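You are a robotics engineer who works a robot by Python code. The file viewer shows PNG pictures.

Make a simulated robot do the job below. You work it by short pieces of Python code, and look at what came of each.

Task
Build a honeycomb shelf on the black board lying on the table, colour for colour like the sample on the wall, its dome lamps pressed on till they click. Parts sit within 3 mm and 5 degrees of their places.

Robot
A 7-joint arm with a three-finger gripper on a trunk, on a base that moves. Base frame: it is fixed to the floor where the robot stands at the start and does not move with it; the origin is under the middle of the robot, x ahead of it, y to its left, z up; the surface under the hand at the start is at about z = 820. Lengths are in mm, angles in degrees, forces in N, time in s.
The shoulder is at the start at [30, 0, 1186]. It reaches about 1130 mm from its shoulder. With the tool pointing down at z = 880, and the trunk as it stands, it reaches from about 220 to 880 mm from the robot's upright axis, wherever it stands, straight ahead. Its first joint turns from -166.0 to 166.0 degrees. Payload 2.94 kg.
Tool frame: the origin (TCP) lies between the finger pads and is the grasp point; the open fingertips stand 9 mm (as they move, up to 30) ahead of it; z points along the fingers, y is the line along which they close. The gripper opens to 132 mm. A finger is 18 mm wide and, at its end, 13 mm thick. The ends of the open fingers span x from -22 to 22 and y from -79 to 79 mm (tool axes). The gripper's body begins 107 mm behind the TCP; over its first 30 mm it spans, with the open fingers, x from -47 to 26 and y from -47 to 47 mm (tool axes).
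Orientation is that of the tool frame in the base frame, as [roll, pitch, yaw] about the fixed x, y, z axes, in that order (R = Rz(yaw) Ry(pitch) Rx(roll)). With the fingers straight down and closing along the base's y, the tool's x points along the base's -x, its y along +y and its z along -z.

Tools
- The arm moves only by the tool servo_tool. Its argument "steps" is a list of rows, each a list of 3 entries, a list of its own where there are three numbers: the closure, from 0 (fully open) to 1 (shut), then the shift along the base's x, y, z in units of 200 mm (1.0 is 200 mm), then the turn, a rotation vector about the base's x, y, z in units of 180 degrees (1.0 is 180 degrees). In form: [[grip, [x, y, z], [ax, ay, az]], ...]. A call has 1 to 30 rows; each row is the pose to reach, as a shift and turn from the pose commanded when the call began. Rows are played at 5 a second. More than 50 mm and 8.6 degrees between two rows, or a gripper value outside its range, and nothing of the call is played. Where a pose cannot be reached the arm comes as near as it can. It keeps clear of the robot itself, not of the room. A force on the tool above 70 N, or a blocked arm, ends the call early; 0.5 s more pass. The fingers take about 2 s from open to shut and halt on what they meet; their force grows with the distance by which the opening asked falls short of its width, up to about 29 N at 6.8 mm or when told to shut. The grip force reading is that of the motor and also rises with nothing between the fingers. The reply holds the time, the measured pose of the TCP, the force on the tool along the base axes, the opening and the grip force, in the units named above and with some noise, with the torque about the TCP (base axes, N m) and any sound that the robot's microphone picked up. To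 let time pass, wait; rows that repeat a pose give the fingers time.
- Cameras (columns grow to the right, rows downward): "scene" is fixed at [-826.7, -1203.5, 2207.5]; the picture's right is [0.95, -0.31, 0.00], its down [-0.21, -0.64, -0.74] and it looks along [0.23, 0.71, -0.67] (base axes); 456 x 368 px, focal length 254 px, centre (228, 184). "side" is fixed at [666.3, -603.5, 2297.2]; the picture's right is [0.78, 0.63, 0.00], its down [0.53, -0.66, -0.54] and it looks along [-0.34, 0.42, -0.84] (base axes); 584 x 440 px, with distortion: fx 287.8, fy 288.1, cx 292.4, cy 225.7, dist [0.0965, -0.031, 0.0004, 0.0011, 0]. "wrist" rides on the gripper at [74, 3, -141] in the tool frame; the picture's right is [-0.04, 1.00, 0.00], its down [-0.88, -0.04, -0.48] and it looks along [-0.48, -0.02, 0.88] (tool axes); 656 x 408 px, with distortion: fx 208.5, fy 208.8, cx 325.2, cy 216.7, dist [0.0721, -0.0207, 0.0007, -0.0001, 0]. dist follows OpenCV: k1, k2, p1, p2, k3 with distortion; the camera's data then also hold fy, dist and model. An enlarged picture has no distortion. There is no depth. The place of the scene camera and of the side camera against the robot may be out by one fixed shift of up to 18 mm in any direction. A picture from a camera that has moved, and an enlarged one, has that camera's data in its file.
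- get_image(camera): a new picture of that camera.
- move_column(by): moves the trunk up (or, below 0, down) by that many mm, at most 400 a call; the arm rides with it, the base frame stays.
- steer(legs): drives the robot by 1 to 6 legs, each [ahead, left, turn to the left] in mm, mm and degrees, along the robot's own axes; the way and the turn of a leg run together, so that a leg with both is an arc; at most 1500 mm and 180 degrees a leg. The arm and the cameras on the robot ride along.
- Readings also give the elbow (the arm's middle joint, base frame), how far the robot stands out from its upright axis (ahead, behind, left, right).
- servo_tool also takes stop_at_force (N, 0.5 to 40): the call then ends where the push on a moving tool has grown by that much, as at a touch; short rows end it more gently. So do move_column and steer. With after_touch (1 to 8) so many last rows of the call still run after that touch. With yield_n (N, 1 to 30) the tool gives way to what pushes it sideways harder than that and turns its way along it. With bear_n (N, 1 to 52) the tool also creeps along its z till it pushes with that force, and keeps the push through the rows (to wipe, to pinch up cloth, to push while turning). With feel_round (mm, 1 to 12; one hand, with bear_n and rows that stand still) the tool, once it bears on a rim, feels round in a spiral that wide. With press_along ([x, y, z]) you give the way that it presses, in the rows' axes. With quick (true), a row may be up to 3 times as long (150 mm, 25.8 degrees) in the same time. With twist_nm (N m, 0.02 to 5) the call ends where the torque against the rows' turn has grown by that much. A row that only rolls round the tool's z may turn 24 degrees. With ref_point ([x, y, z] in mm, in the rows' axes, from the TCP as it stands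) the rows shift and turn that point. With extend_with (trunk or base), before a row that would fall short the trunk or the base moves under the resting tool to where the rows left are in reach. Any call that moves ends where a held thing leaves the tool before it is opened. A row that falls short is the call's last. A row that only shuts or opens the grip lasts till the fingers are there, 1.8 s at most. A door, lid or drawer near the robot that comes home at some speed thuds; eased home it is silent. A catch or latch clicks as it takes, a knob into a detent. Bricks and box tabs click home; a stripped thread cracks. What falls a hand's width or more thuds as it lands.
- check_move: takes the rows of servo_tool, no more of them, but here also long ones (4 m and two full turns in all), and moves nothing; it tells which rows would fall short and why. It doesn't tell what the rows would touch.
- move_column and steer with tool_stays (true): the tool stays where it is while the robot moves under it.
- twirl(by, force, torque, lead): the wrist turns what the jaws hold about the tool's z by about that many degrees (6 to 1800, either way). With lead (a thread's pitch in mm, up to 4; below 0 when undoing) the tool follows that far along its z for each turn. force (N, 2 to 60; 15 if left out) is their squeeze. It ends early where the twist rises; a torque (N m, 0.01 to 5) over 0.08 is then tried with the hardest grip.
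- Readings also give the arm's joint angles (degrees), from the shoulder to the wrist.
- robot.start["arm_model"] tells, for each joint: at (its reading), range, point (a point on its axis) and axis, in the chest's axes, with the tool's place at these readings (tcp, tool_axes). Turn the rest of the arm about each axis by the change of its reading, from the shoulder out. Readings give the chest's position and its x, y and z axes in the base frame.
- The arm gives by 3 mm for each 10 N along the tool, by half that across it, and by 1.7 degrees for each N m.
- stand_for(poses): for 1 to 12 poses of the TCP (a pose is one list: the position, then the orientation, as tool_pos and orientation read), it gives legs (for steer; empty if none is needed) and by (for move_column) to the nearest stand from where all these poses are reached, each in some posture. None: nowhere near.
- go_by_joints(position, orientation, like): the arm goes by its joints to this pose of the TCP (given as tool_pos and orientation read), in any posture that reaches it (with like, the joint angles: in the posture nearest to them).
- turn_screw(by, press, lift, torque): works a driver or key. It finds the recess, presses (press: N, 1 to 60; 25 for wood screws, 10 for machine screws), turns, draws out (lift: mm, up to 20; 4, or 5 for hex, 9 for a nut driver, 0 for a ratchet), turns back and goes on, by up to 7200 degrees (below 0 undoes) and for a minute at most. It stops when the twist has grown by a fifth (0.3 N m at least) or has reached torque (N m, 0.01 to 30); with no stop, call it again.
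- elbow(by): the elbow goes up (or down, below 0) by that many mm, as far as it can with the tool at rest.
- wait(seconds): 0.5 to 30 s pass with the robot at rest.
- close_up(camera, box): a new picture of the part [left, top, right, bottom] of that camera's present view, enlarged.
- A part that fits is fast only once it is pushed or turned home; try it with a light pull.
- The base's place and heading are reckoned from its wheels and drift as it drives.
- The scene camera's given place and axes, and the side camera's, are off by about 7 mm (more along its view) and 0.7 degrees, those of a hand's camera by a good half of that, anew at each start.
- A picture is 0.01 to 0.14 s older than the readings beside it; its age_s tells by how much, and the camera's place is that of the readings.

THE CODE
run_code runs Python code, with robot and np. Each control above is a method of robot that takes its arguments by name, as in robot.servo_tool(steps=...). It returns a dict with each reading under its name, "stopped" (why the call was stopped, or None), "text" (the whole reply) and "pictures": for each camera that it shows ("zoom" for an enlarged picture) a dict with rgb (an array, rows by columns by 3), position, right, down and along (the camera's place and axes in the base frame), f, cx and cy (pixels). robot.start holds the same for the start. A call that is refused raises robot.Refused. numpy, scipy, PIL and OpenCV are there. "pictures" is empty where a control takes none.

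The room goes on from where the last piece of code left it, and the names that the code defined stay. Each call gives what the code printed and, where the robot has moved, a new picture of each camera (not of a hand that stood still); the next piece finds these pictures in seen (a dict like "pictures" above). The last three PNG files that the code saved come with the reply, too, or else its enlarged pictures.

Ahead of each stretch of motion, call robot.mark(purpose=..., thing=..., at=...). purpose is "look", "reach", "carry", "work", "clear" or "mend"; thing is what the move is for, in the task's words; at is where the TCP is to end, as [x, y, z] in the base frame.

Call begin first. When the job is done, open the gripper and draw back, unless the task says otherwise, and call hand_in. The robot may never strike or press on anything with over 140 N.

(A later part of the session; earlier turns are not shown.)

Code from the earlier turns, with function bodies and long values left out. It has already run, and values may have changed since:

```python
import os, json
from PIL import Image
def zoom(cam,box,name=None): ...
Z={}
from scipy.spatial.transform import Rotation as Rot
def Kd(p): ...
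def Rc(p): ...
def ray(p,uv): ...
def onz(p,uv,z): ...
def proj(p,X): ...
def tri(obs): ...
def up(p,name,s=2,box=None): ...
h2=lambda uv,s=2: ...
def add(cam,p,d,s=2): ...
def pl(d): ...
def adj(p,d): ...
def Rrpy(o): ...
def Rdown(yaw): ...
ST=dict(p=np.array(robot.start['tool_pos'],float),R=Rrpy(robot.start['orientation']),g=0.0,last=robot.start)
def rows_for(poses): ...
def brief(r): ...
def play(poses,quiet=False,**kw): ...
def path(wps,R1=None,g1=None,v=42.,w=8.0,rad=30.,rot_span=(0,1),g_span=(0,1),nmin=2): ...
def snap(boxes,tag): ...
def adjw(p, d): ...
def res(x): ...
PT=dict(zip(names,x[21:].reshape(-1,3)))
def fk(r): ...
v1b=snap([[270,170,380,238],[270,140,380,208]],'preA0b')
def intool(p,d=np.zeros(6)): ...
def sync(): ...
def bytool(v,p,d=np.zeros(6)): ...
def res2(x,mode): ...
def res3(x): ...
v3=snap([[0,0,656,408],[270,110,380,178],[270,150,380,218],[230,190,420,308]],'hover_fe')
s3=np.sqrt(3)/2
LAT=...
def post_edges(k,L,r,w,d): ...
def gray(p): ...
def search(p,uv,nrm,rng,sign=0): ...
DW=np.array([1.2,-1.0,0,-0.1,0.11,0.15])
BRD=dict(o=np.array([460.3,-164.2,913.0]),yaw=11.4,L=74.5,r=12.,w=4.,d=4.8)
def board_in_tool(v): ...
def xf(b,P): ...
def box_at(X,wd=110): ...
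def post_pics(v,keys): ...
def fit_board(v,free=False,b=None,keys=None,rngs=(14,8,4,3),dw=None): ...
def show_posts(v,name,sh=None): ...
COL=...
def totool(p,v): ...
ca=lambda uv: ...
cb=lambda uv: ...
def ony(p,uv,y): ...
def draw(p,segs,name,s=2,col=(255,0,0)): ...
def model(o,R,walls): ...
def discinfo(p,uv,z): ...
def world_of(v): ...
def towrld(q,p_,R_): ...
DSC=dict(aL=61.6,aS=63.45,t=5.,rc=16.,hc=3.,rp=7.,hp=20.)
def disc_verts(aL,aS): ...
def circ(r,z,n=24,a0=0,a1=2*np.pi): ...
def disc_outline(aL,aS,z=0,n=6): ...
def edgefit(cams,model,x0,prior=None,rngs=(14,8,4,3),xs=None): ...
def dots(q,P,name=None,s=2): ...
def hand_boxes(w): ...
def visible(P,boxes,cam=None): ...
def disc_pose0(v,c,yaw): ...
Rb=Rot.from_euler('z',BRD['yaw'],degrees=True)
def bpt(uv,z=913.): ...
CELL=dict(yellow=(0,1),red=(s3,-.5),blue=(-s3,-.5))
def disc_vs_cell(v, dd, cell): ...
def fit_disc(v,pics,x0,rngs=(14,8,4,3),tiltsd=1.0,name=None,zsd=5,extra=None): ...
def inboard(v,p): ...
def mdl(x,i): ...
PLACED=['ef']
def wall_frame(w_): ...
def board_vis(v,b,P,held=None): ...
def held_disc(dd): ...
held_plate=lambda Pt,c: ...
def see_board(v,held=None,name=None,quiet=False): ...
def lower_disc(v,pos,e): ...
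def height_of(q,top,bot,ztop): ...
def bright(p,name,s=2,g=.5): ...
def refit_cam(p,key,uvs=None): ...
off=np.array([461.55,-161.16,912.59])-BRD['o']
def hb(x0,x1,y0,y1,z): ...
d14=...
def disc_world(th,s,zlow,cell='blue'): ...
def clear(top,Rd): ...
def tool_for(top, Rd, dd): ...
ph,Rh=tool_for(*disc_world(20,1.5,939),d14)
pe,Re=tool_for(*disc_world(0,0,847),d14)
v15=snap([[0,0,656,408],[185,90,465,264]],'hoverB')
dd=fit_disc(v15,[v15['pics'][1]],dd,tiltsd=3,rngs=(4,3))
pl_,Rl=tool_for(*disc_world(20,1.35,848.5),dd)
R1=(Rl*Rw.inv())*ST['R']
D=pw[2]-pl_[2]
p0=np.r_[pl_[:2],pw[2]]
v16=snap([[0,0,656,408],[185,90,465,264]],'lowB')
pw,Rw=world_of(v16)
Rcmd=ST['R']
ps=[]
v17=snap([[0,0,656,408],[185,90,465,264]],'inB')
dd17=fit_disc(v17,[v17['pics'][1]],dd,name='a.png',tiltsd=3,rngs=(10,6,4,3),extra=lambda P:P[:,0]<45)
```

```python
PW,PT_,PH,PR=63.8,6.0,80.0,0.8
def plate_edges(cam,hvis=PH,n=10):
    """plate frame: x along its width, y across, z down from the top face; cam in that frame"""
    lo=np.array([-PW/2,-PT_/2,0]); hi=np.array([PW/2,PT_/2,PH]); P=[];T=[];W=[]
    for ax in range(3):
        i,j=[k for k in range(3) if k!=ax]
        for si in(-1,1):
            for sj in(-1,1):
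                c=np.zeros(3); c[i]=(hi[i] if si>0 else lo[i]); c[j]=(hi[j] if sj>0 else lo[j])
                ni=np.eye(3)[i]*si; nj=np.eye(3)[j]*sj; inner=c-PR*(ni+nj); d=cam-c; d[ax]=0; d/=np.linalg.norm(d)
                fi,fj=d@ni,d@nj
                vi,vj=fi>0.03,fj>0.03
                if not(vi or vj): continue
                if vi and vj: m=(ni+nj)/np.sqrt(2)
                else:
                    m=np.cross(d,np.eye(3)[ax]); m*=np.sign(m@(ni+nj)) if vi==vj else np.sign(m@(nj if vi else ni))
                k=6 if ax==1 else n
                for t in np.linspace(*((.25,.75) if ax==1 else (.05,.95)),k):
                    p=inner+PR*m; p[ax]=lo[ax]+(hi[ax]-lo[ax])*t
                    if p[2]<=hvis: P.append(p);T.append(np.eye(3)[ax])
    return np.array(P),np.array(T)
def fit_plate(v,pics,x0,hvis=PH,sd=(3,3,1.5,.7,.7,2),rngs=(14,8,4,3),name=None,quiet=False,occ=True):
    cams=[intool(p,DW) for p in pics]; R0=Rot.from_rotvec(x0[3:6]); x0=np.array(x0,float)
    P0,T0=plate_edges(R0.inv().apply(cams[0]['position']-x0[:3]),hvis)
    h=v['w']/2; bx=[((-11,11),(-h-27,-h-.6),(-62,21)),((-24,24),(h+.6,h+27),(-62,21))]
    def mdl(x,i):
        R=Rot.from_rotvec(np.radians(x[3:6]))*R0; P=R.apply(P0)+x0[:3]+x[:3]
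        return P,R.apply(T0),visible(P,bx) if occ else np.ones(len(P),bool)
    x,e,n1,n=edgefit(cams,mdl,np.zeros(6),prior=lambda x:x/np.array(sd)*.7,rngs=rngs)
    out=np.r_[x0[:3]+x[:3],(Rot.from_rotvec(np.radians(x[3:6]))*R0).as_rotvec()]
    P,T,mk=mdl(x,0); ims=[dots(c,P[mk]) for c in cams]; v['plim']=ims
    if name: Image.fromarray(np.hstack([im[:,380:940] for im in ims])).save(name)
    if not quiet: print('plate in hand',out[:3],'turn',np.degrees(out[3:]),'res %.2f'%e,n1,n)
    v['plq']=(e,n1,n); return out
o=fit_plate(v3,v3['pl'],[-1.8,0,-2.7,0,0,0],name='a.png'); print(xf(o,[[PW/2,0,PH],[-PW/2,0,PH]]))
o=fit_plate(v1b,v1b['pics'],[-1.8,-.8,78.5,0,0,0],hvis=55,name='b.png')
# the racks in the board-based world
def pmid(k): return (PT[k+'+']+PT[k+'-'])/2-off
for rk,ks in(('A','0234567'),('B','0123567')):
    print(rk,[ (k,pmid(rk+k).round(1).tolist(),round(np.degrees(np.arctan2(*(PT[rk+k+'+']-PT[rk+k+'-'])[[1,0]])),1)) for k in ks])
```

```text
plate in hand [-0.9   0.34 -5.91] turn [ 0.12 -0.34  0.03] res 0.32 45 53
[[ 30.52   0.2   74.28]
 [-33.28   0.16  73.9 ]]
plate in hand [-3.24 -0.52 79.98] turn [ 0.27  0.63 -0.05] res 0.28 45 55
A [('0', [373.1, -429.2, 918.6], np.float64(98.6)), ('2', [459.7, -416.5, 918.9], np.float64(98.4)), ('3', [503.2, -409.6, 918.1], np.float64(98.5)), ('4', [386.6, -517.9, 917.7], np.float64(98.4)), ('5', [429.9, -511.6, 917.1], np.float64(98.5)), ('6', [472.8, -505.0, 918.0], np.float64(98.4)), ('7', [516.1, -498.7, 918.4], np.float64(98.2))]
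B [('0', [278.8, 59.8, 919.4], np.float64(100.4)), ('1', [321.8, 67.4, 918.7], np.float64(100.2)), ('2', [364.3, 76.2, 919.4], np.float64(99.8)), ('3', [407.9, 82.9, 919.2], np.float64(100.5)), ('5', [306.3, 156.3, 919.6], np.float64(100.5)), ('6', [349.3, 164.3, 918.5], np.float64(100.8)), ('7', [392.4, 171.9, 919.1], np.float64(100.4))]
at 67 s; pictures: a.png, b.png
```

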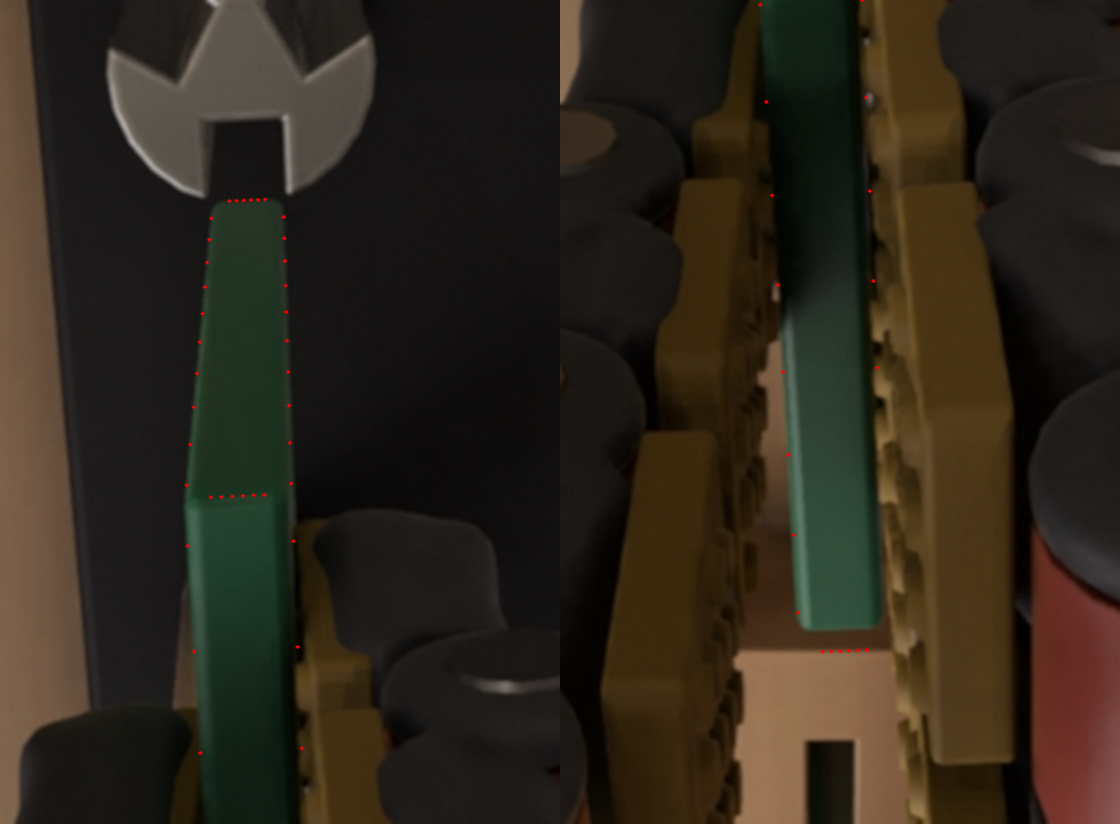

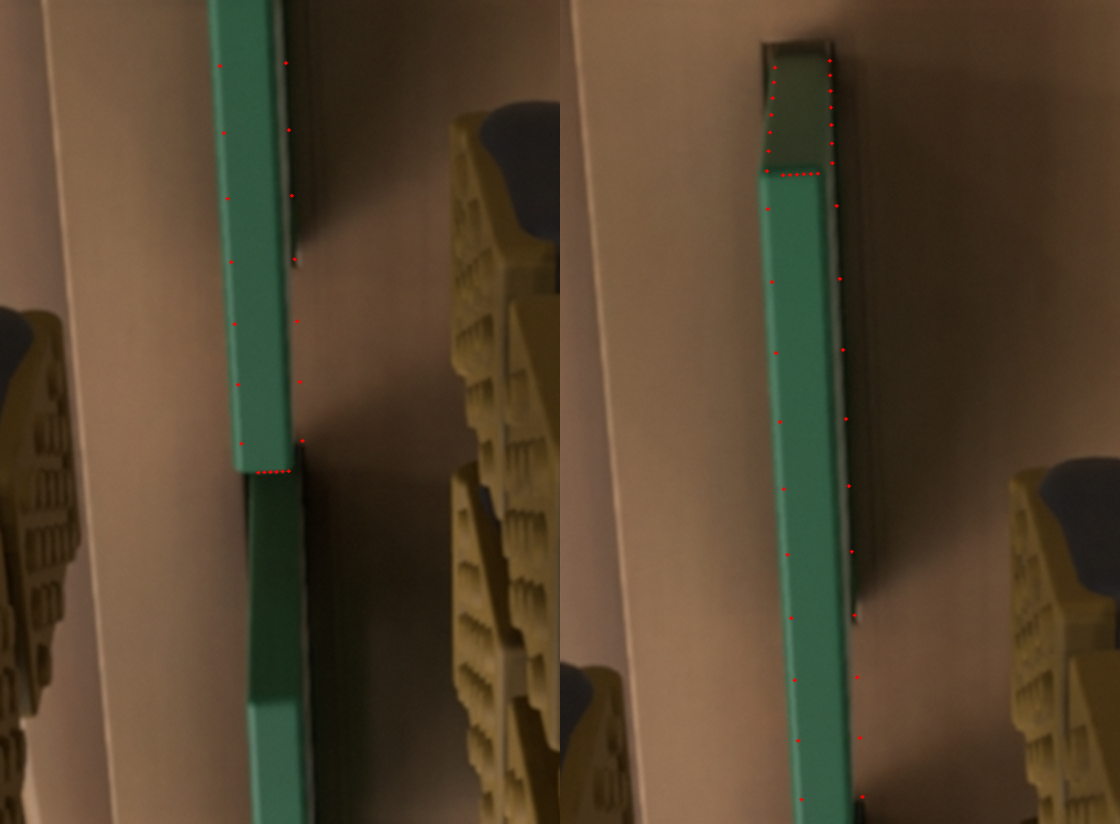

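```python
def path(wps,R1=None,g1=None,v=44.,w=8.2,rad=30.,rot_span=(0,1),g_span=(0,1),nmin=2):
    P=[ST['p'].copy()]+[np.array(q,float) for q in wps]; rads=np.broadcast_to(rad,(max(len(P)-2,1),))
    pts=[P[0]]
    for i in range(1,len(P)-1):
        a,b,c=P[i-1],P[i],P[i+1]; la=np.linalg.norm(b-a); lc=np.linalg.norm(c-b); r=rads[i-1]
        # the level leg may be rounded over a longer way than the upright one
        ra=r*(1 if abs(b[2]-a[2])>.7*la else 2.0); rc=r*(1 if abs(c[2]-b[2])>.7*lc else 2.0)
        ra=min(ra,la*(0.95 if i==1 else .5)); rc=min(rc,lc*(0.95 if i==len(P)-2 else .5))
        s=b+(a-b)/la*ra; e=b+(c-b)/lc*rc
        for t in np.linspace(0,1,14): pts.append((1-t)**2*s+2*t*(1-t)*b+t*t*e)
    pts.append(P[-1]); pts=np.array(pts)
    S=np.r_[0,np.cumsum(np.linalg.norm(np.diff(pts,axis=0),axis=1)+1e-9)]
    R0=ST['R']; R1=R0 if R1 is None else R1; g0=ST['g']; g1=g0 if g1 is None else g1
    rv=(R1*R0.inv()).as_rotvec()
    def ramp(u,a=0.27):
        u=np.clip(u,0,1); vm=1/(1-a)
        return np.where(u<a,vm*u*u/(2*a),np.where(u>1-a,1-vm*(1-u)**2/(2*a),vm*(u-a/2)))
    for n in range(nmin,61):
        u=ramp(np.arange(n+1)/n)
        Q=np.array([np.interp(u*S[-1],S,pts[:,k]) for k in range(3)]).T
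        fr=np.clip((u-rot_span[0])/(rot_span[1]-rot_span[0]),0,1); fg=np.clip((u-g_span[0])/(g_span[1]-g_span[0]),0,1)
        if np.linalg.norm(np.diff(Q,axis=0),axis=1).max()<=v and np.degrees(np.linalg.norm(rv))*np.diff(fr).max()<=w: break
    return [(Q[i],Rot.from_rotvec(rv*fr[i])*R0,g0+(g1-g0)*fg[i]) for i in range(1,n+1)]
def plen(wps): 
    P=np.array([ST['p']]+[np.array(q,float) for q in wps]); return np.linalg.norm(np.diff(P,axis=0),axis=1)
RACK={}
for rk,ks,yw in(('A','0234567',98.45),('B','0123567',100.4)):
    Rr=Rot.from_euler('z',yw-90,degrees=True); sg=-1 if rk=='A' else 1
    loc=lambda k:Rr.apply([43.7*(int(k)%4),sg*89.9*(int(k)//4),0])
    o=np.mean([pmid(rk+k)-loc(k) for k in ks],0); print(rk,[np.abs(pmid(rk+k)-loc(k)-o)[:2].max().round(1) for k in ks])
    for k in '01234567': RACK[rk+k]=dict(p=np.r_[(o+loc(k))[:2],918.0],yaw=yw)
ROFF=dict(A=np.array([-1.,0,0]),B=np.zeros(3))
def scan(pics,P,T,shifts):
    cams=[intool(p,DW) for p in pics]; sc=[]
    for c in cams:
        if 'gx' not in c:
            G=gray(c); c['gx']=np.gradient(G,axis=1); c['gy']=np.gradient(G,axis=0)
    for s_ in shifts:
        tot=[]
        for c in cams:
            uv=proj(c,P+s_); tg=proj(c,P+s_+.1*T)-uv; tg/=np.linalg.norm(tg,axis=1,keepdims=True); ok=(uv[:,0]>1)&(uv[:,0]<654)&(uv[:,1]>1)&(uv[:,1]<c['rgb'].shape[0]-2)
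            i=np.round(uv[ok]).astype(int); g=-tg[ok,1:2]*c['gx'][i[:,1],i[:,0]]+tg[ok,0:1]*c['gy'][i[:,1],i[:,0]]
            tot.append(np.log1p(np.linalg.norm(g,axis=1)/2))
        sc.append(np.concatenate(tot).mean())
    return np.array(sc)
def look_rack(key,name='a.png'):
    v=snap([[0,0,656,408],[245,135,405,235]],'pre'+key); k=RACK[key]; c=k['p']+ROFF[key[0]]
    x0=np.r_[ST['R'].inv().apply(c-ST['p']),0,0,0]
    cam=intool(v['pics'][1],DW)['position']; P,T=plate_edges(cam-x0[:3],40,n=14); P=P+x0[:3]
    ys=np.arange(-6,6.01,.2); m=np.abs(T[:,1])<.5; sy=scan(v['pics'][1:],P[m],T[m],[[0,y,0] for y in ys]); x0[1]+=ys[sy.argmax()]; P[:,1]+=ys[sy.argmax()]
    o=[(x,z) for x in np.arange(-6,6.01,.2) for z in np.arange(-2.5,2.51,.5)]; sx=scan(v['pics'][1:],P[~m],T[~m],[[x,0,z] for x,z in o])-np.array([.02*z*z for x,z in o]); x0[[0,2]]+=o[sx.argmax()]
    o=fit_plate(v,v['pics'][1:],x0,hvis=40,sd=(1,1,.7,.3,.15,1),rngs=(3,2.5))
    Image.fromarray(v['plim'][0][:,330:990]).save(name); v['o']=o; return v
def to_rack(key,colour,first=False,zt=978,g=0.86):
    pc=ST['p'].copy(); robot.mark(purpose='clear',thing=ST.get('thing','blue back panel'),at=[pc[0],pc[1],zt])
    play([(pc,ST['R'],g)],quiet=True)
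    c=RACK[key]['p']+ROFF[key[0]]; ST['thing']=colour+' wall plate'
    robot.mark(purpose='reach',thing=ST['thing'],at=[c[0],c[1],915])
    wps=[[pc[0],pc[1],zt],[c[0],c[1],zt],[c[0],c[1],952]]; L=plen(wps)
    r=play(path(wps,Rdown(RACK[key]['yaw']),0.82,rad=[22,22],rot_span=((L[0]-25)/L.sum(),.97),g_span=(L[0]/L.sum()*.6,.8)))
    return look_rack(key)
ST['p']=world_of(v17)[0]+[-.5,0,-.6]
vr=to_rack('A2','white',g=0.78)
```

```text
A [np.float64(0.2), np.float64(0.3), np.float64(0.2), np.float64(0.1), np.float64(0.1), np.float64(0.2), np.float64(0.1)]
B [np.float64(0.3), np.float64(0.4), np.float64(0.8), np.float64(0.6), np.float64(0.4), np.float64(0.5), np.float64(0.6)]
t 73.8 pos [458.5, -415.4, 950.8] ori [180.0, 0.3, 98.4] F [-0.2, -0.5, -0.3] T [0.0, 0.01, 0.0] w 24.4 ff 0.0 stop None
   joints allow a turn about the tool's z of: [130.0, -210.0]
plate in hand [ 0.27  2.03 34.48] turn [0.1  0.03 0.01] res 0.17 35 38
at 74 s; pictures: scene, wrist, side, a.png
```

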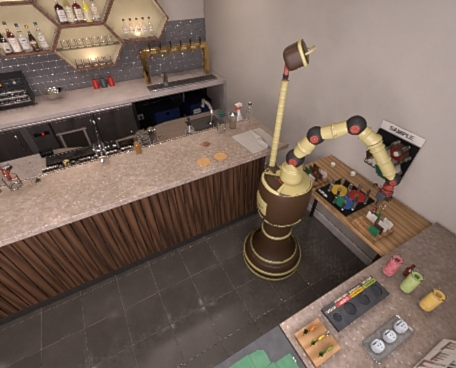

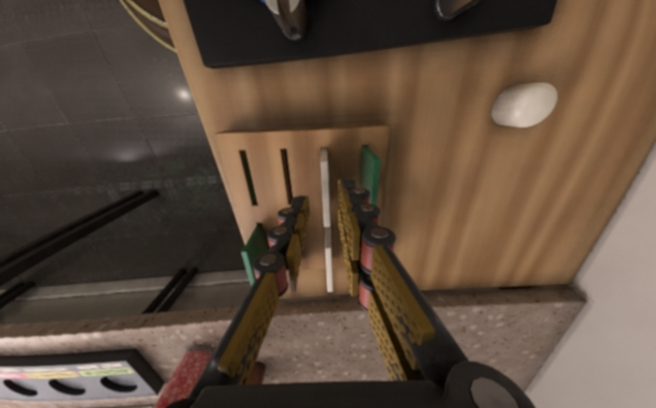

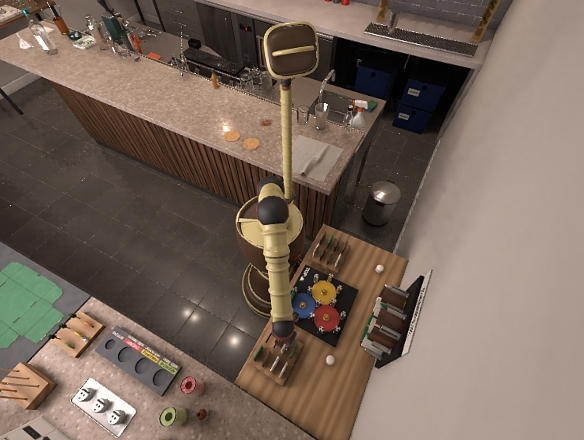

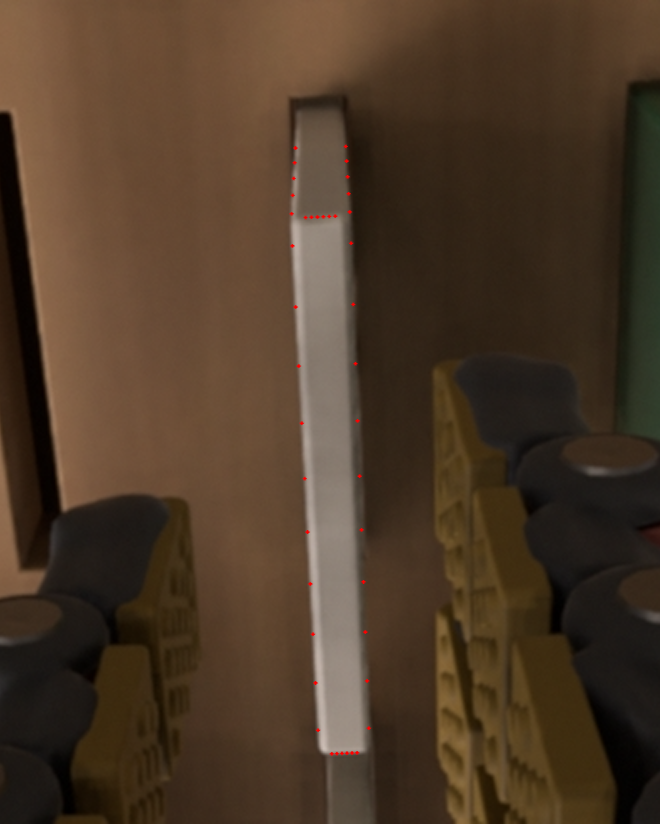

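```python
def wall_world(w_):
    m,R=wall_frame(w_); yaw=(np.degrees(np.arctan2(R[1,0],R[0,0]))+BRD['yaw'])%180; return BRD['o']+Rb.apply(m),yaw
HOV=np.zeros(3)
def look_held(w_,x0,name='a.png'):
    v=snap([[0,0,656,408],[270,122,380,190],[270,195,380,263]],'hover'+w_); pics=v['pics'][1:]
    x0=np.array(x0,float); cam=intool(pics[0],DW)['position']; P,T=plate_edges(cam-x0[:3]); P=P+x0[:3]; m=np.abs(T[:,1])>.5
    o=[(x,z) for x in np.arange(-3,3.01,.1) for z in np.arange(-1.5,1.51,.25)]; sx=scan(pics,P[m],T[m],[[x,0,z] for x,z in o])-np.array([.03*z*z+.005*x*x for x,z in o]); x0[[0,2]]+=o[sx.argmax()]
    v['o']=fit_plate(v,pics,x0,sd=(1,.4,.6,.3,.3,.3),rngs=(4,2.5))
    see_board(v,held_plate); slot_offset(v,w_)
    Image.fromarray(np.hstack([im[:,420:900] for im in v['plim']])).save(name); return v
def slot_offset(v,w_):
    E=xf(v['b'],[np.r_[np.array(LAT[k])*BRD['L'],0] for k in w_]); E=E[np.argsort(-E[:,0])]
    B=xf(v['o'],[[PW/2,0,PH],[-PW/2,0,PH]]); d=E.mean(0)-B.mean(0)
    dy=np.degrees(np.arctan2(*(E[0]-E[1])[[1,0]])-np.arctan2(*(B[0]-B[1])[[1,0]]))
    v['d']=d; v['dyaw']=dy; print('slot from plate foot (tool axes)',d,'turn %.2f'%dy); return d,dy
def pick_and_carry(vr,key,w_,zt=1045):
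    o=vr['o']; R1=ST['R']; d=o[:3]-[-.3,.15,-2.5]; tgt=ST['p']+R1.apply(d)
    ROFF[key[0]]=ROFF[key[0]]+0.6*np.r_[R1.apply(d)[:2],0]
    ps=path([tgt+[0,0,14],tgt],R1,0.85,v=15,rad=8); r=play(ps+[(tgt,R1,1.0)])
    assert 4.5<r['gripper_width']<7.5 and r['finger_force']>15 and np.hypot(*r['ft_force'][:2])<8, 'grip'
    c,yaw=wall_world(w_); Rw=Rdown(yaw); h=c+[0,0,77.5+5.5]+HOV
    robot.mark(purpose='carry',thing=ST['thing'],at=[c[0],c[1],930])
    wps=[[tgt[0],tgt[1],zt],[h[0],h[1],zt],h]; L=plen(wps)
    r=play(path(wps,Rw,1.0,rad=[zt-1003,zt-1020],rot_span=((L[0]-(zt-1000))/L.sum(),1-(L[2]-(zt-1020))/L.sum())))
    return look_held(w_,[-.3,.2,-2.5,0,0,0])
vh=pick_and_carry(vr,'A2','gj',zt=1035)
```

```text
t 75.9 pos [459.3, -415.9, 913.9] ori [-179.9, -0.1, 98.5] F [0.4, 0.1, -0.1] T [-0.04, -0.03, -0.01] w 5.7 ff 28.1 stop None
   joints allow a turn about the tool's z of: [130.0, -210.0]
t 79.2 pos [465.9, -201.2, 995.6] ori [180.0, 0.0, 101.6] F [-0.7, -0.7, -0.5] T [0.02, -0.02, 0.02] w 5.7 ff 27.9 stop None
   joints allow a turn about the tool's z of: [110.0, -220.0]
plate in hand [-0.38  0.11 -2.23] turn [ 0.08 -0.04  0.15] res 0.29 39 48
posts ghdefim res 0.44 285 364 hand [ 465.69 -202.47  994.4 ] [179.9   -0.01 101.49]
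slot from plate foot (tool axes) [1.75 2.15 3.64] turn -0.06
at 79 s; pictures: scene, wrist, side, a.png
```

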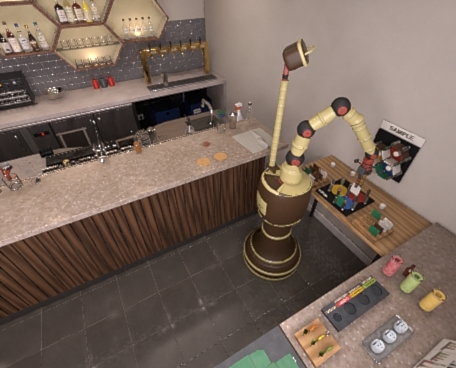

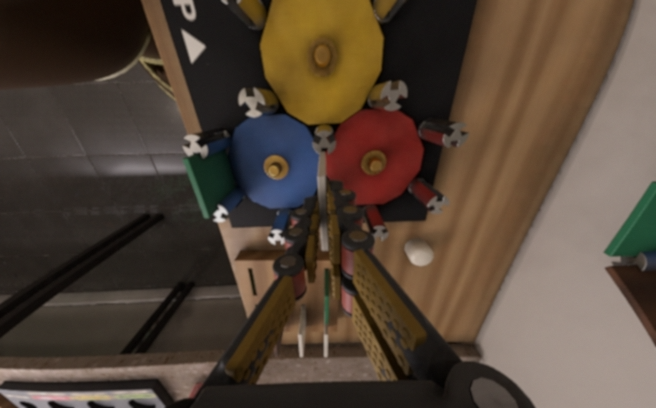

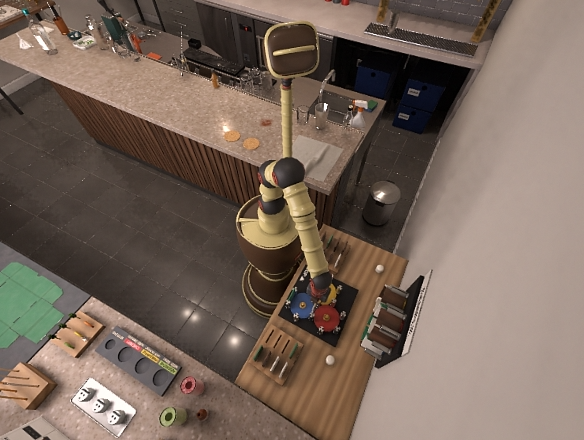

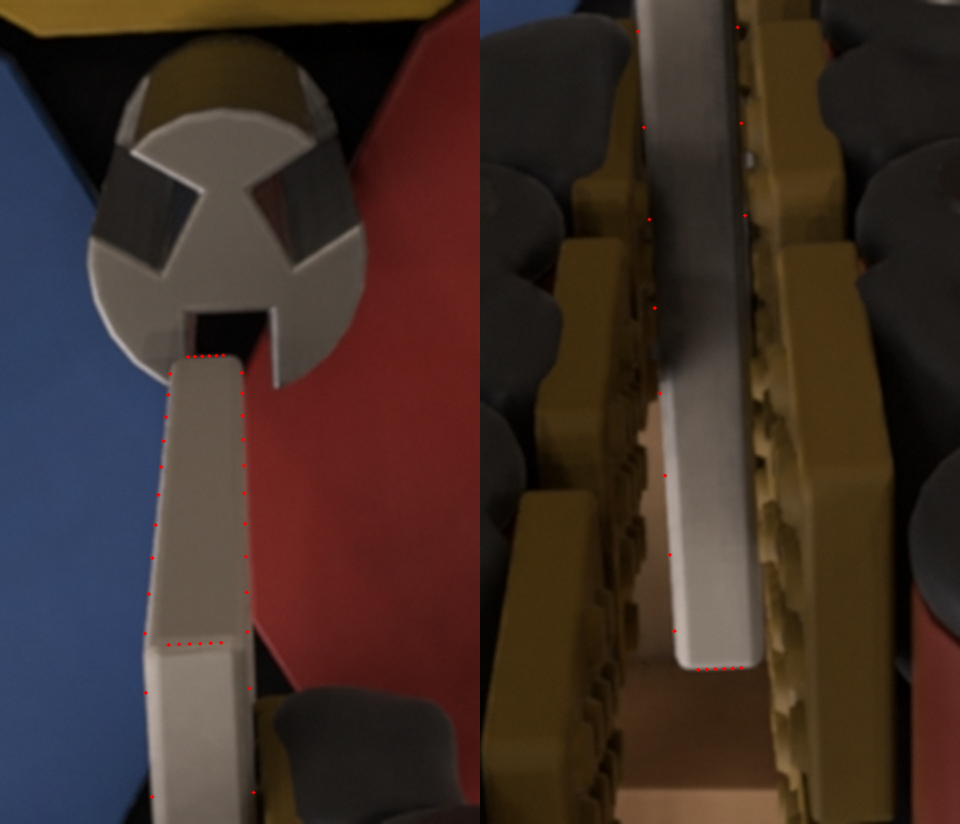

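```python
def insert(v,w_,two=None):
    ST['p']=world_of(v)[0]; d,dy=v['d'],v['dyaw']
    assert v['fitq'][0]<.9 and np.hypot(*d[:2])<6 and abs(dy)<2.5 and 0.3<d[2]<12
    if (np.hypot(*d[:2])>0.9 or abs(dy)>.7) if two is None else two:
        R1=ST['R']*Rot.from_euler('z',dy,degrees=True); tgt=ST['p']+ST['R'].apply([d[0],d[1],max(d[2]-2.0,0)])
        play([((ST['p']*.4+tgt*.6),R1,1.0),(tgt,R1,1.0)],quiet=True)
        v=look_held(w_,v['o'],'b.png'); ST['p']=world_of(v)[0]; d,dy=v['d'],v['dyaw']
        if np.hypot(*d[:2])>1.6 or d[2]<0.2: print('not lined up'); return v,False
    R1=ST['R']*Rot.from_euler('z',dy if abs(dy)>.2 else 0,degrees=True); p0=ST['p']+ST['R'].apply([d[0],d[1],0]); p0[2]=ST['p'][2]; g=d[2]
    ds=[g*.3]+([g-1.5] if g>3.2 else [])+[g-.2,g+1.5,g+4,g+8]+list(np.linspace(g+12.5,g+56,10))+[g+58.5,g+60,g+61,g+62,g+63]
    r=play([(p0-[0,0,x],R1,1.0) for x in ds],stop_at_force=5,quiet=True)
    ST['p']=np.r_[p0[:2],r['tool_pos'][2]]; ST['R']=R1
    u=snap([[0,0,656,408],[270,122,380,190],[270,195,380,263]],'in'+w_); u['o']=fit_plate(u,u['pics'][1:],v['o'],hvis=15,sd=(1,.4,1,.3,.3,.3),rngs=(4,2.5),quiet=True)
    see_board(u,held_plate,quiet=True); top=Rot.from_rotvec(u['b'][3:]).inv().apply(u['o'][:3]-u['b'][:3])-wall_frame(w_)[0]
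    print('t',r['time'],'z',r['tool_pos'][2],'F',r['ft_force'],'stop',(r['stopped'] or '')[:18],'| plate top over the posts',top,'in hand',u['o'][:3])
    ok=abs(top[2]-20)<1.5
    if ok: PLACED.append(w_); ST['p']=world_of(u)[0]
    return u,ok
u,ok=insert(vh,'gj'); print(ok)
```

```text
plate in hand [ 0.16  0.15 -2.72] turn [ 0.14 -0.38  0.19] res 0.11 40 50
posts ghdefim res 0.46 272 364 hand [ 467.49 -199.74  993.66] [179.83   0.05 101.52]
slot from plate foot (tool axes) [-0.55 -0.22  3.37] turn -0.06
t 84.5 z 930.8 F [-1.2, 0.3, -0.9] stop stopped in row 20: | plate top over the posts [ 0.68  1.12 20.65] in hand [ 0.14  0.21 -2.68]
True
at 85 s; pictures: scene, wrist, side, b.png
```

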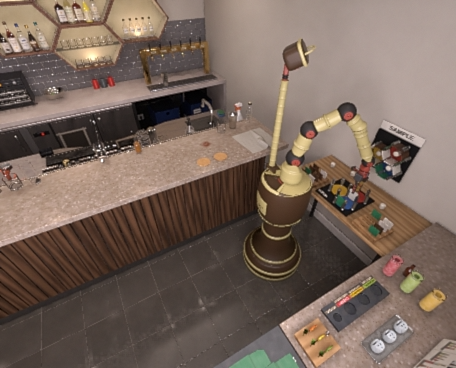

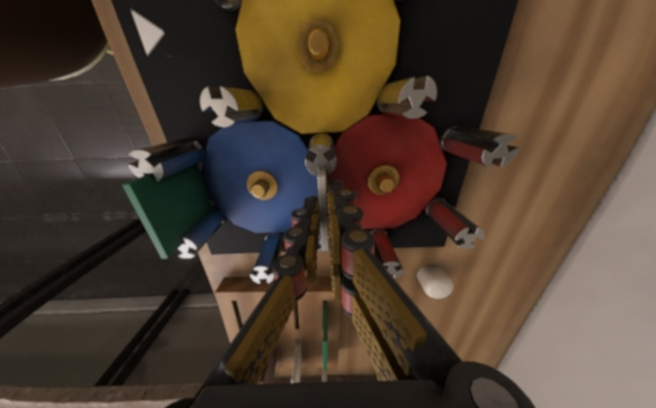

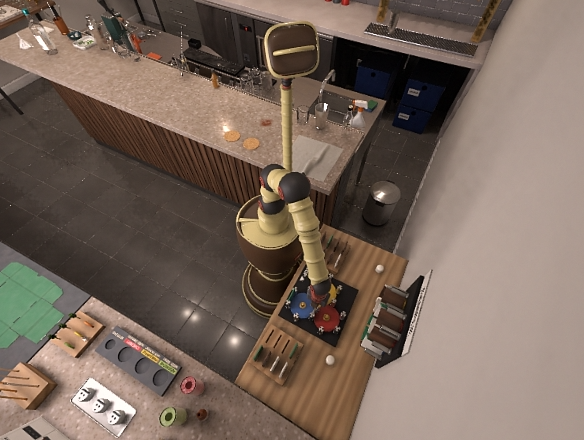

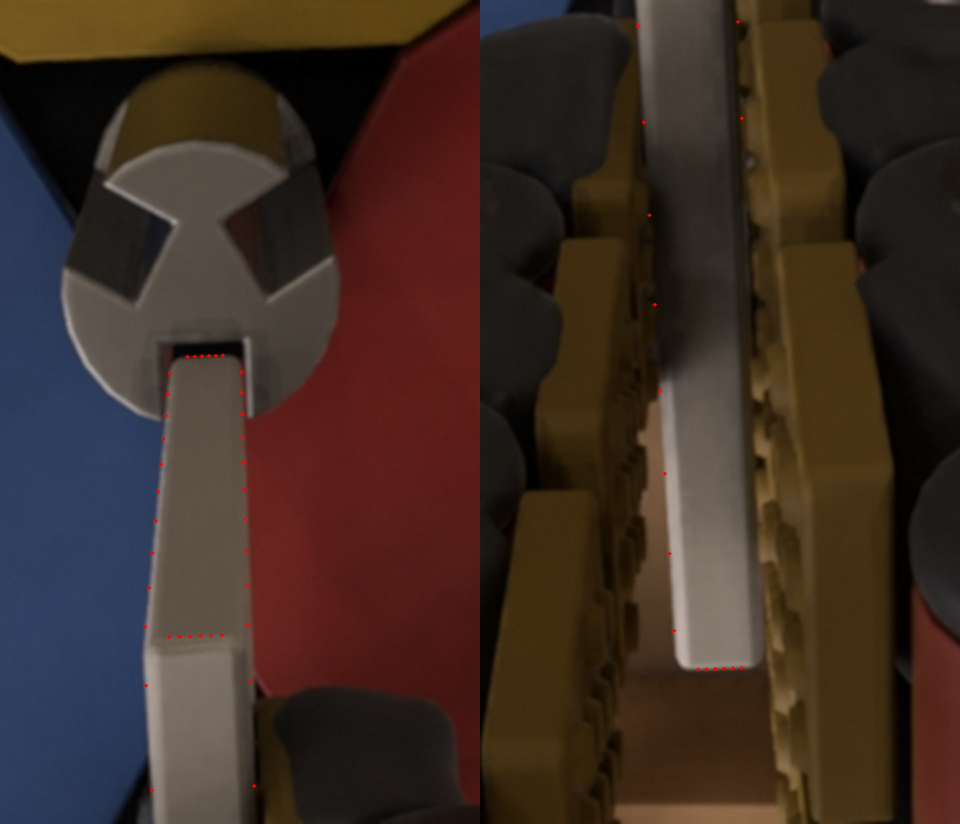

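```python
vr=to_rack('A3','green')
def sane(vr): 
    o=vr['o']; return vr['plq'][1]>=0.6*vr['plq'][2] and vr['plq'][2]>=20 and abs(o[0])<4.5 and abs(o[1])<4.5 and 31<o[2]<38
if sane(vr):
    os.rename('a.png','c.png'); vh=pick_and_carry(vr,'A3','jl')
```

```text
t 88.8 pos [504.4, -408.0, 952.3] ori [-180.0, 0.1, 98.7] F [0.4, -0.2, 0.4] T [0.02, 0.0, 0.03] w 23.3 ff 0.0 stop None
   joints allow a turn about the tool's z of: [130.0, -210.0]
plate in hand [-0.65  0.05 36.43] turn [ 0.09  0.03 -0.23] res 0.42 30 40
t 90.6 pos [505.1, -408.1, 913.4] ori [-179.8, -0.2, 98.8] F [-0.1, 1.0, -0.6] T [0.02, -0.02, -0.05] w 5.9 ff 28.3 stop None
   joints allow a turn about the tool's z of: [130.0, -210.0]
t 94.3 pos [511.1, -249.0, 996.7] ori [179.9, -0.1, 161.8] F [0.6, -0.4, -0.1] T [0.04, -0.02, -0.04] w 5.9 ff 28.2 stop None
   joints allow a turn about the tool's z of: [180.0, -160.0]
plate in hand [-1.23  0.2  -2.62] turn [ 0.33  0.33 -0.05] res 0.15 49 52
posts ghjcki res 0.37 260 309 hand [ 509.58 -249.11  995.96] [179.99  -0.04 161.72]
slot from plate foot (tool axes) [0.01 0.48 5.58] turn 0.38
at 94 s; pictures: scene, wrist, side, c.png, a.png
```

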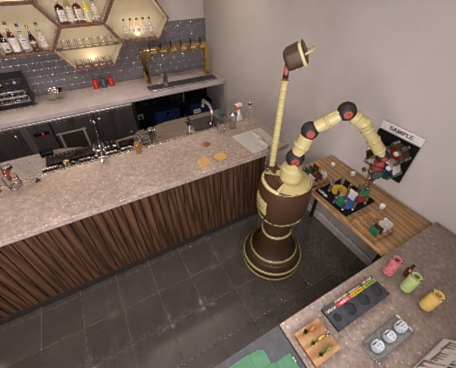

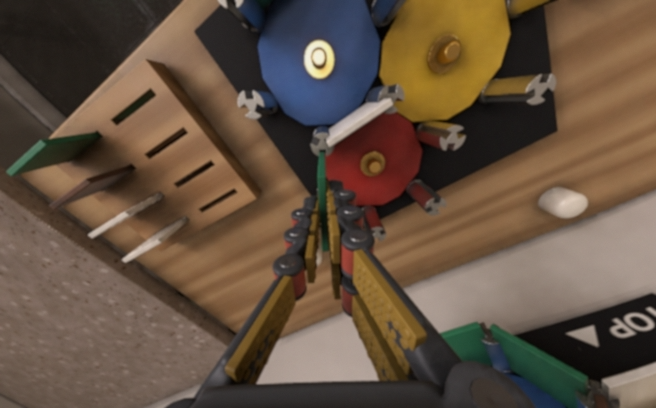

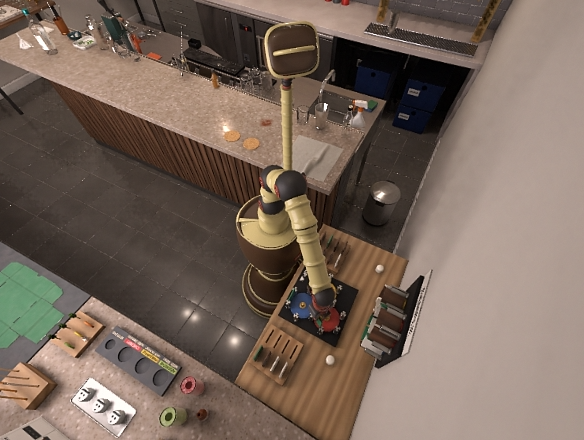

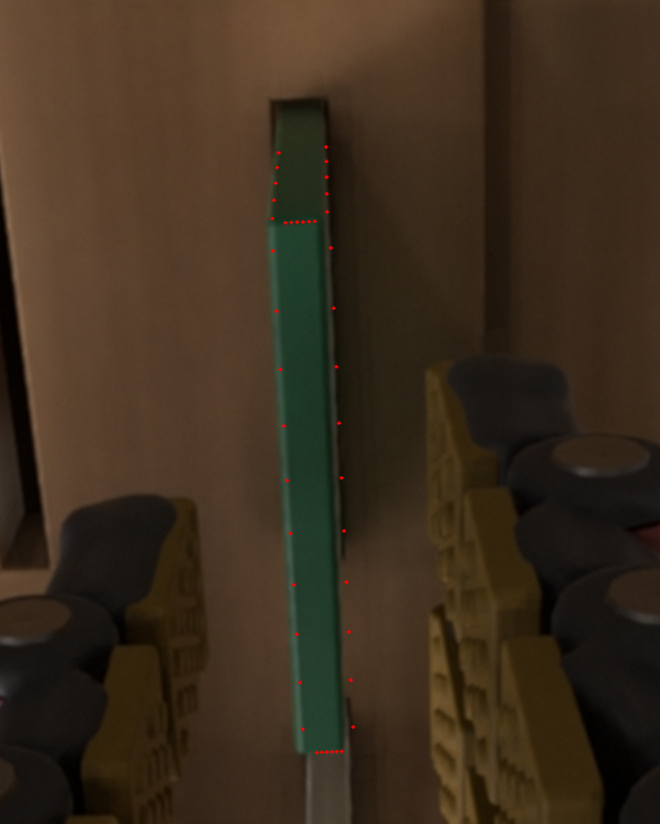

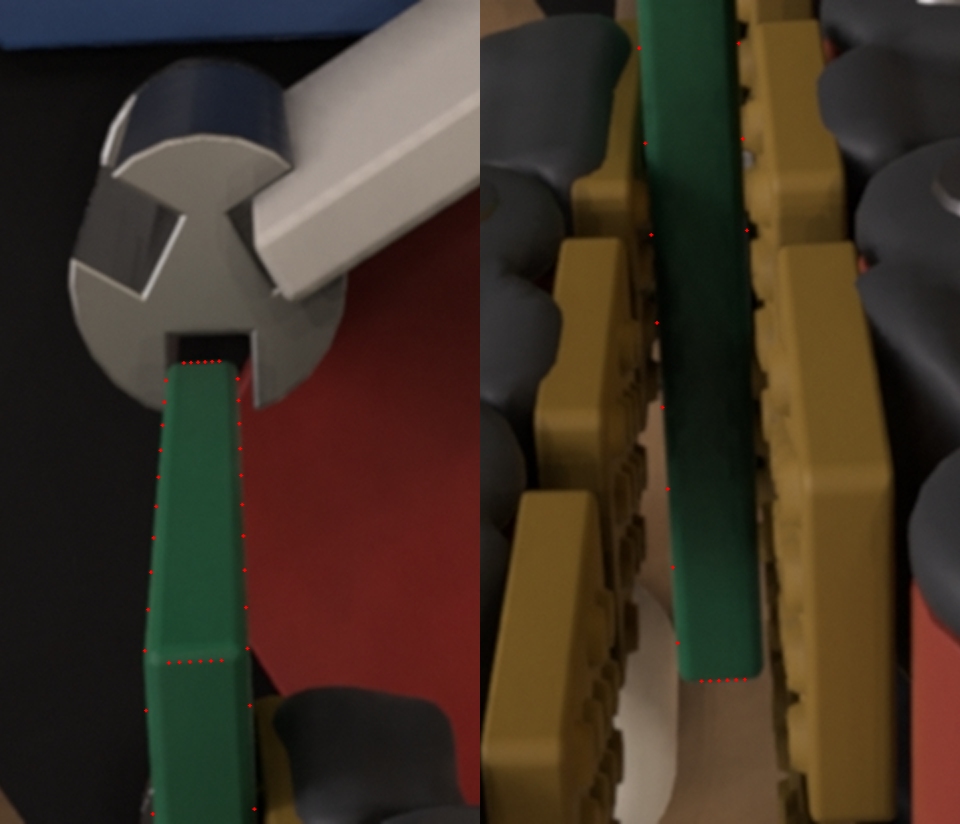

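```python
def step(vh,w_,key,w2,zt=1045):
    u,ok=insert(vh,w_)
    if not ok: up(u['pics'][1],'a.png',2); return u
    vr=to_rack(key,COL[w2]); os.rename('a.png','c.png')
    if not sane(vr): print('rack fit doubtful'); return vr
    return pick_and_carry(vr,key,w2,zt)
vh=step(vh,'jl','A5','fk')
```

```text
t 98.7 z 929.7 F [-1.7, -2.0, 3.4] stop  | plate top over the posts [ 1.1   0.13 19.06] in hand [-1.2   0.2  -2.71]
t 103.5 pos [430.4, -510.5, 950.0] ori [-179.9, 0.0, 98.6] F [-0.1, 0.0, -0.2] T [0.03, 0.02, 0.0] w 23.5 ff 0.0 stop None
   joints allow a turn about the tool's z of: [140.0, -200.0]
plate in hand [-0.95 -1.38 34.27] turn [-0.09  0.01  0.13] res 0.28 33 36
t 105.3 pos [429.6, -511.1, 913.3] ori [-180.0, 0.3, 98.6] F [0.2, -0.3, 0.3] T [0.04, 0.0, 0.02] w 6.1 ff 27.9 stop None
   joints allow a turn about the tool's z of: [140.0, -200.0]
t 108.9 pos [384.7, -275.4, 995.3] ori [179.8, 0.0, 161.8] F [0.8, 1.2, 0.1] T [0.02, 0.03, -0.01] w 6.1 ff 28.8 stop None
   joints allow a turn about the tool's z of: [190.0, -150.0]
plate in hand [ 0.36  0.17 -3.83] turn [0.1  0.08 0.13] res 0.20 46 53
posts ghdcabefi res 0.35 417 460 hand [ 385.22 -274.53  994.74] [179.82   0.02 161.8 ]
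slot from plate foot (tool axes) [ 0.84 -0.8   5.57] turn 0.27
at 109 s; pictures: scene, wrist, side, c.png, a.png
```

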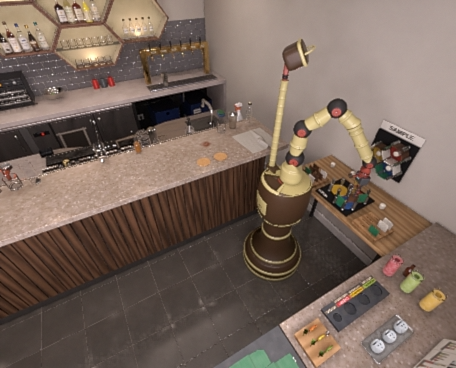

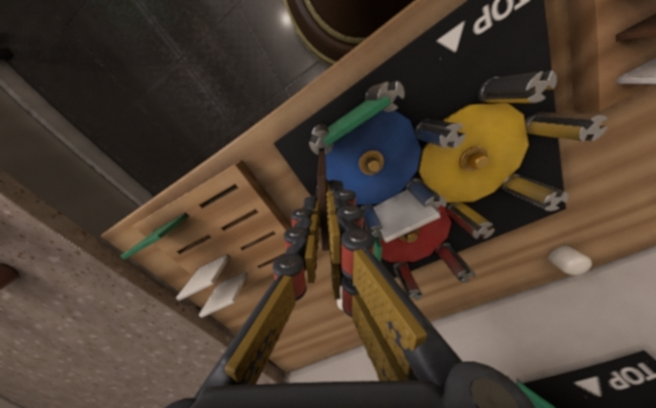

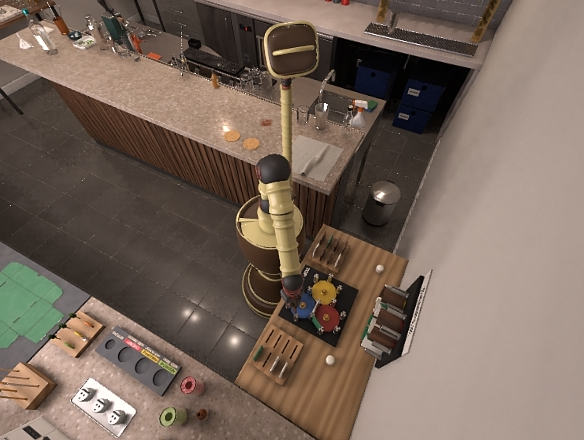

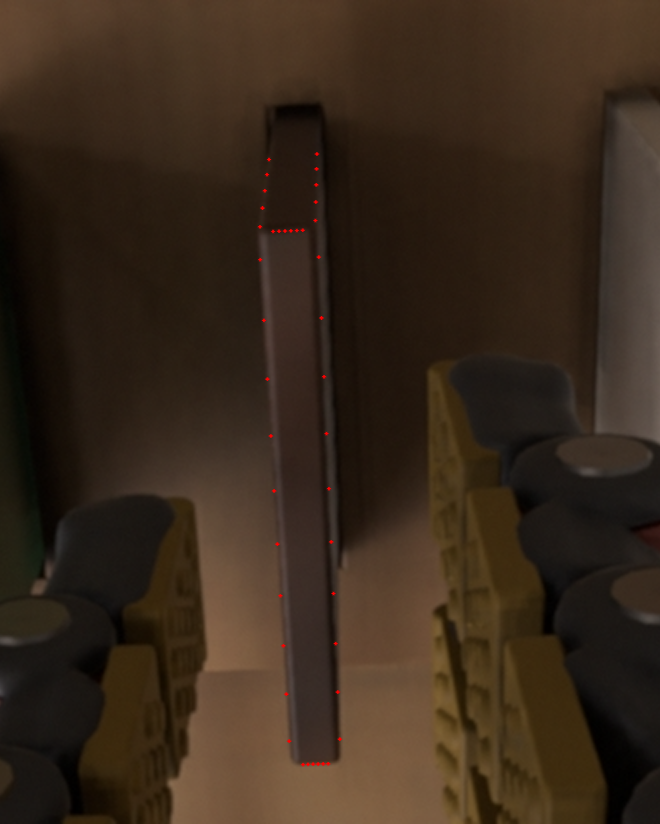

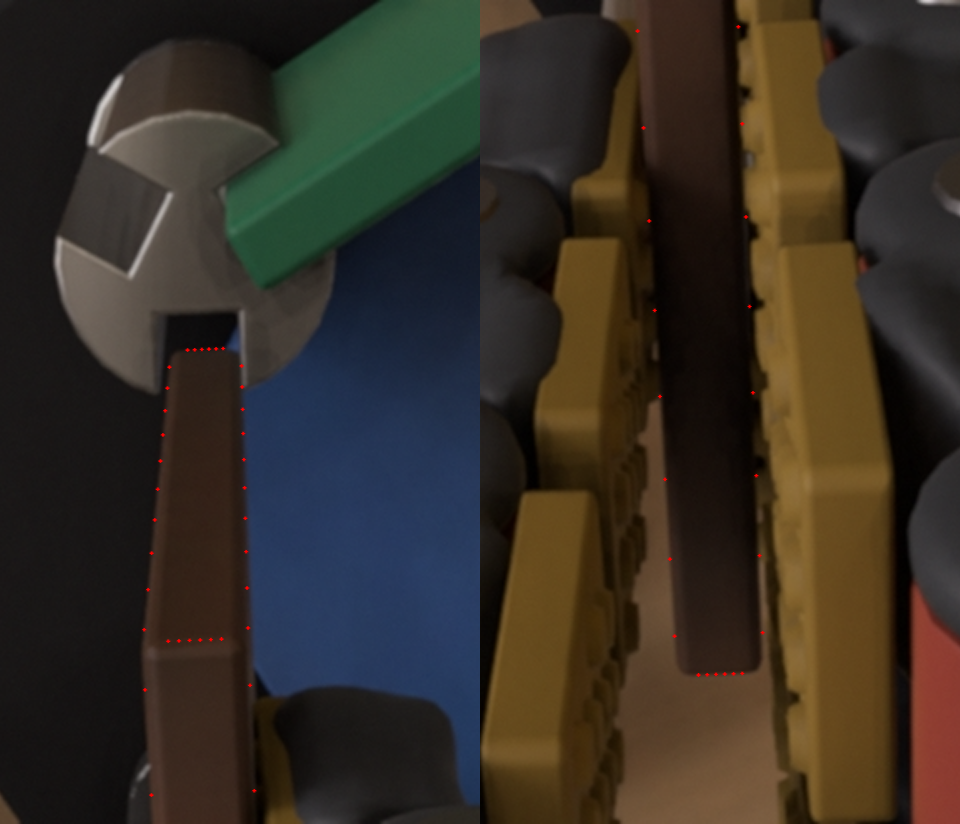

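```python
vh=step(vh,'fk','A6','jk')
```

```text
plate in hand [ 0.62  0.2  -4.06] turn [ 0.13 -0.1   0.17] res 0.24 48 51
posts ghdcabefi res 0.33 416 462 hand [ 384.42 -274.96  991.43] [179.78  -0.09 161.23]
slot from plate foot (tool axes) [ 0.06 -0.19  2.5 ] turn -0.35
t 113.7 z 930.1 F [0.1, -0.2, 0.2] stop stopped in row 18: | plate top over the posts [-0.54  0.72 20.97] in hand [ 0.91  0.3  -4.48]
t 118.0 pos [470.9, -505.8, 950.8] ori [-180.0, 0.3, 98.6] F [0.0, -0.1, -0.2] T [-0.03, -0.01, 0.02] w 22.8 ff 0.1 stop None
   joints allow a turn about the tool's z of: [140.0, -200.0]
plate in hand [ 0.53  2.72 34.94] turn [0.03 0.04 0.21] res 0.48 37 40
t 120.3 pos [474.0, -503.0, 914.8] ori [179.8, 0.2, 98.6] F [-0.3, 1.4, 0.1] T [0.04, -0.02, -0.01] w 5.9 ff 27.9 stop None
   joints allow a turn about the tool's z of: [140.0, -200.0]
t 123.5 pos [446.6, -262.4, 996.1] ori [-179.9, -0.1, 41.8] F [0.2, 0.8, -0.8] T [0.02, 0.0, 0.0] w 5.9 ff 28.7 stop None
   joints allow a turn about the tool's z of: [60.0, -270.0]
plate in hand [-0.36  0.34 -2.37] turn [ 0.15  0.08 -0.23] res 0.27 43 49
posts gdael res 0.59 166 231 hand [ 446.26 -263.    995.88] [-179.96   -0.16   41.85]
slot from plate foot (tool axes) [ 1.38 -0.37  5.25] turn 0.68
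at 124 s; pictures: scene, wrist, side, b.png, c.png, a.png
```

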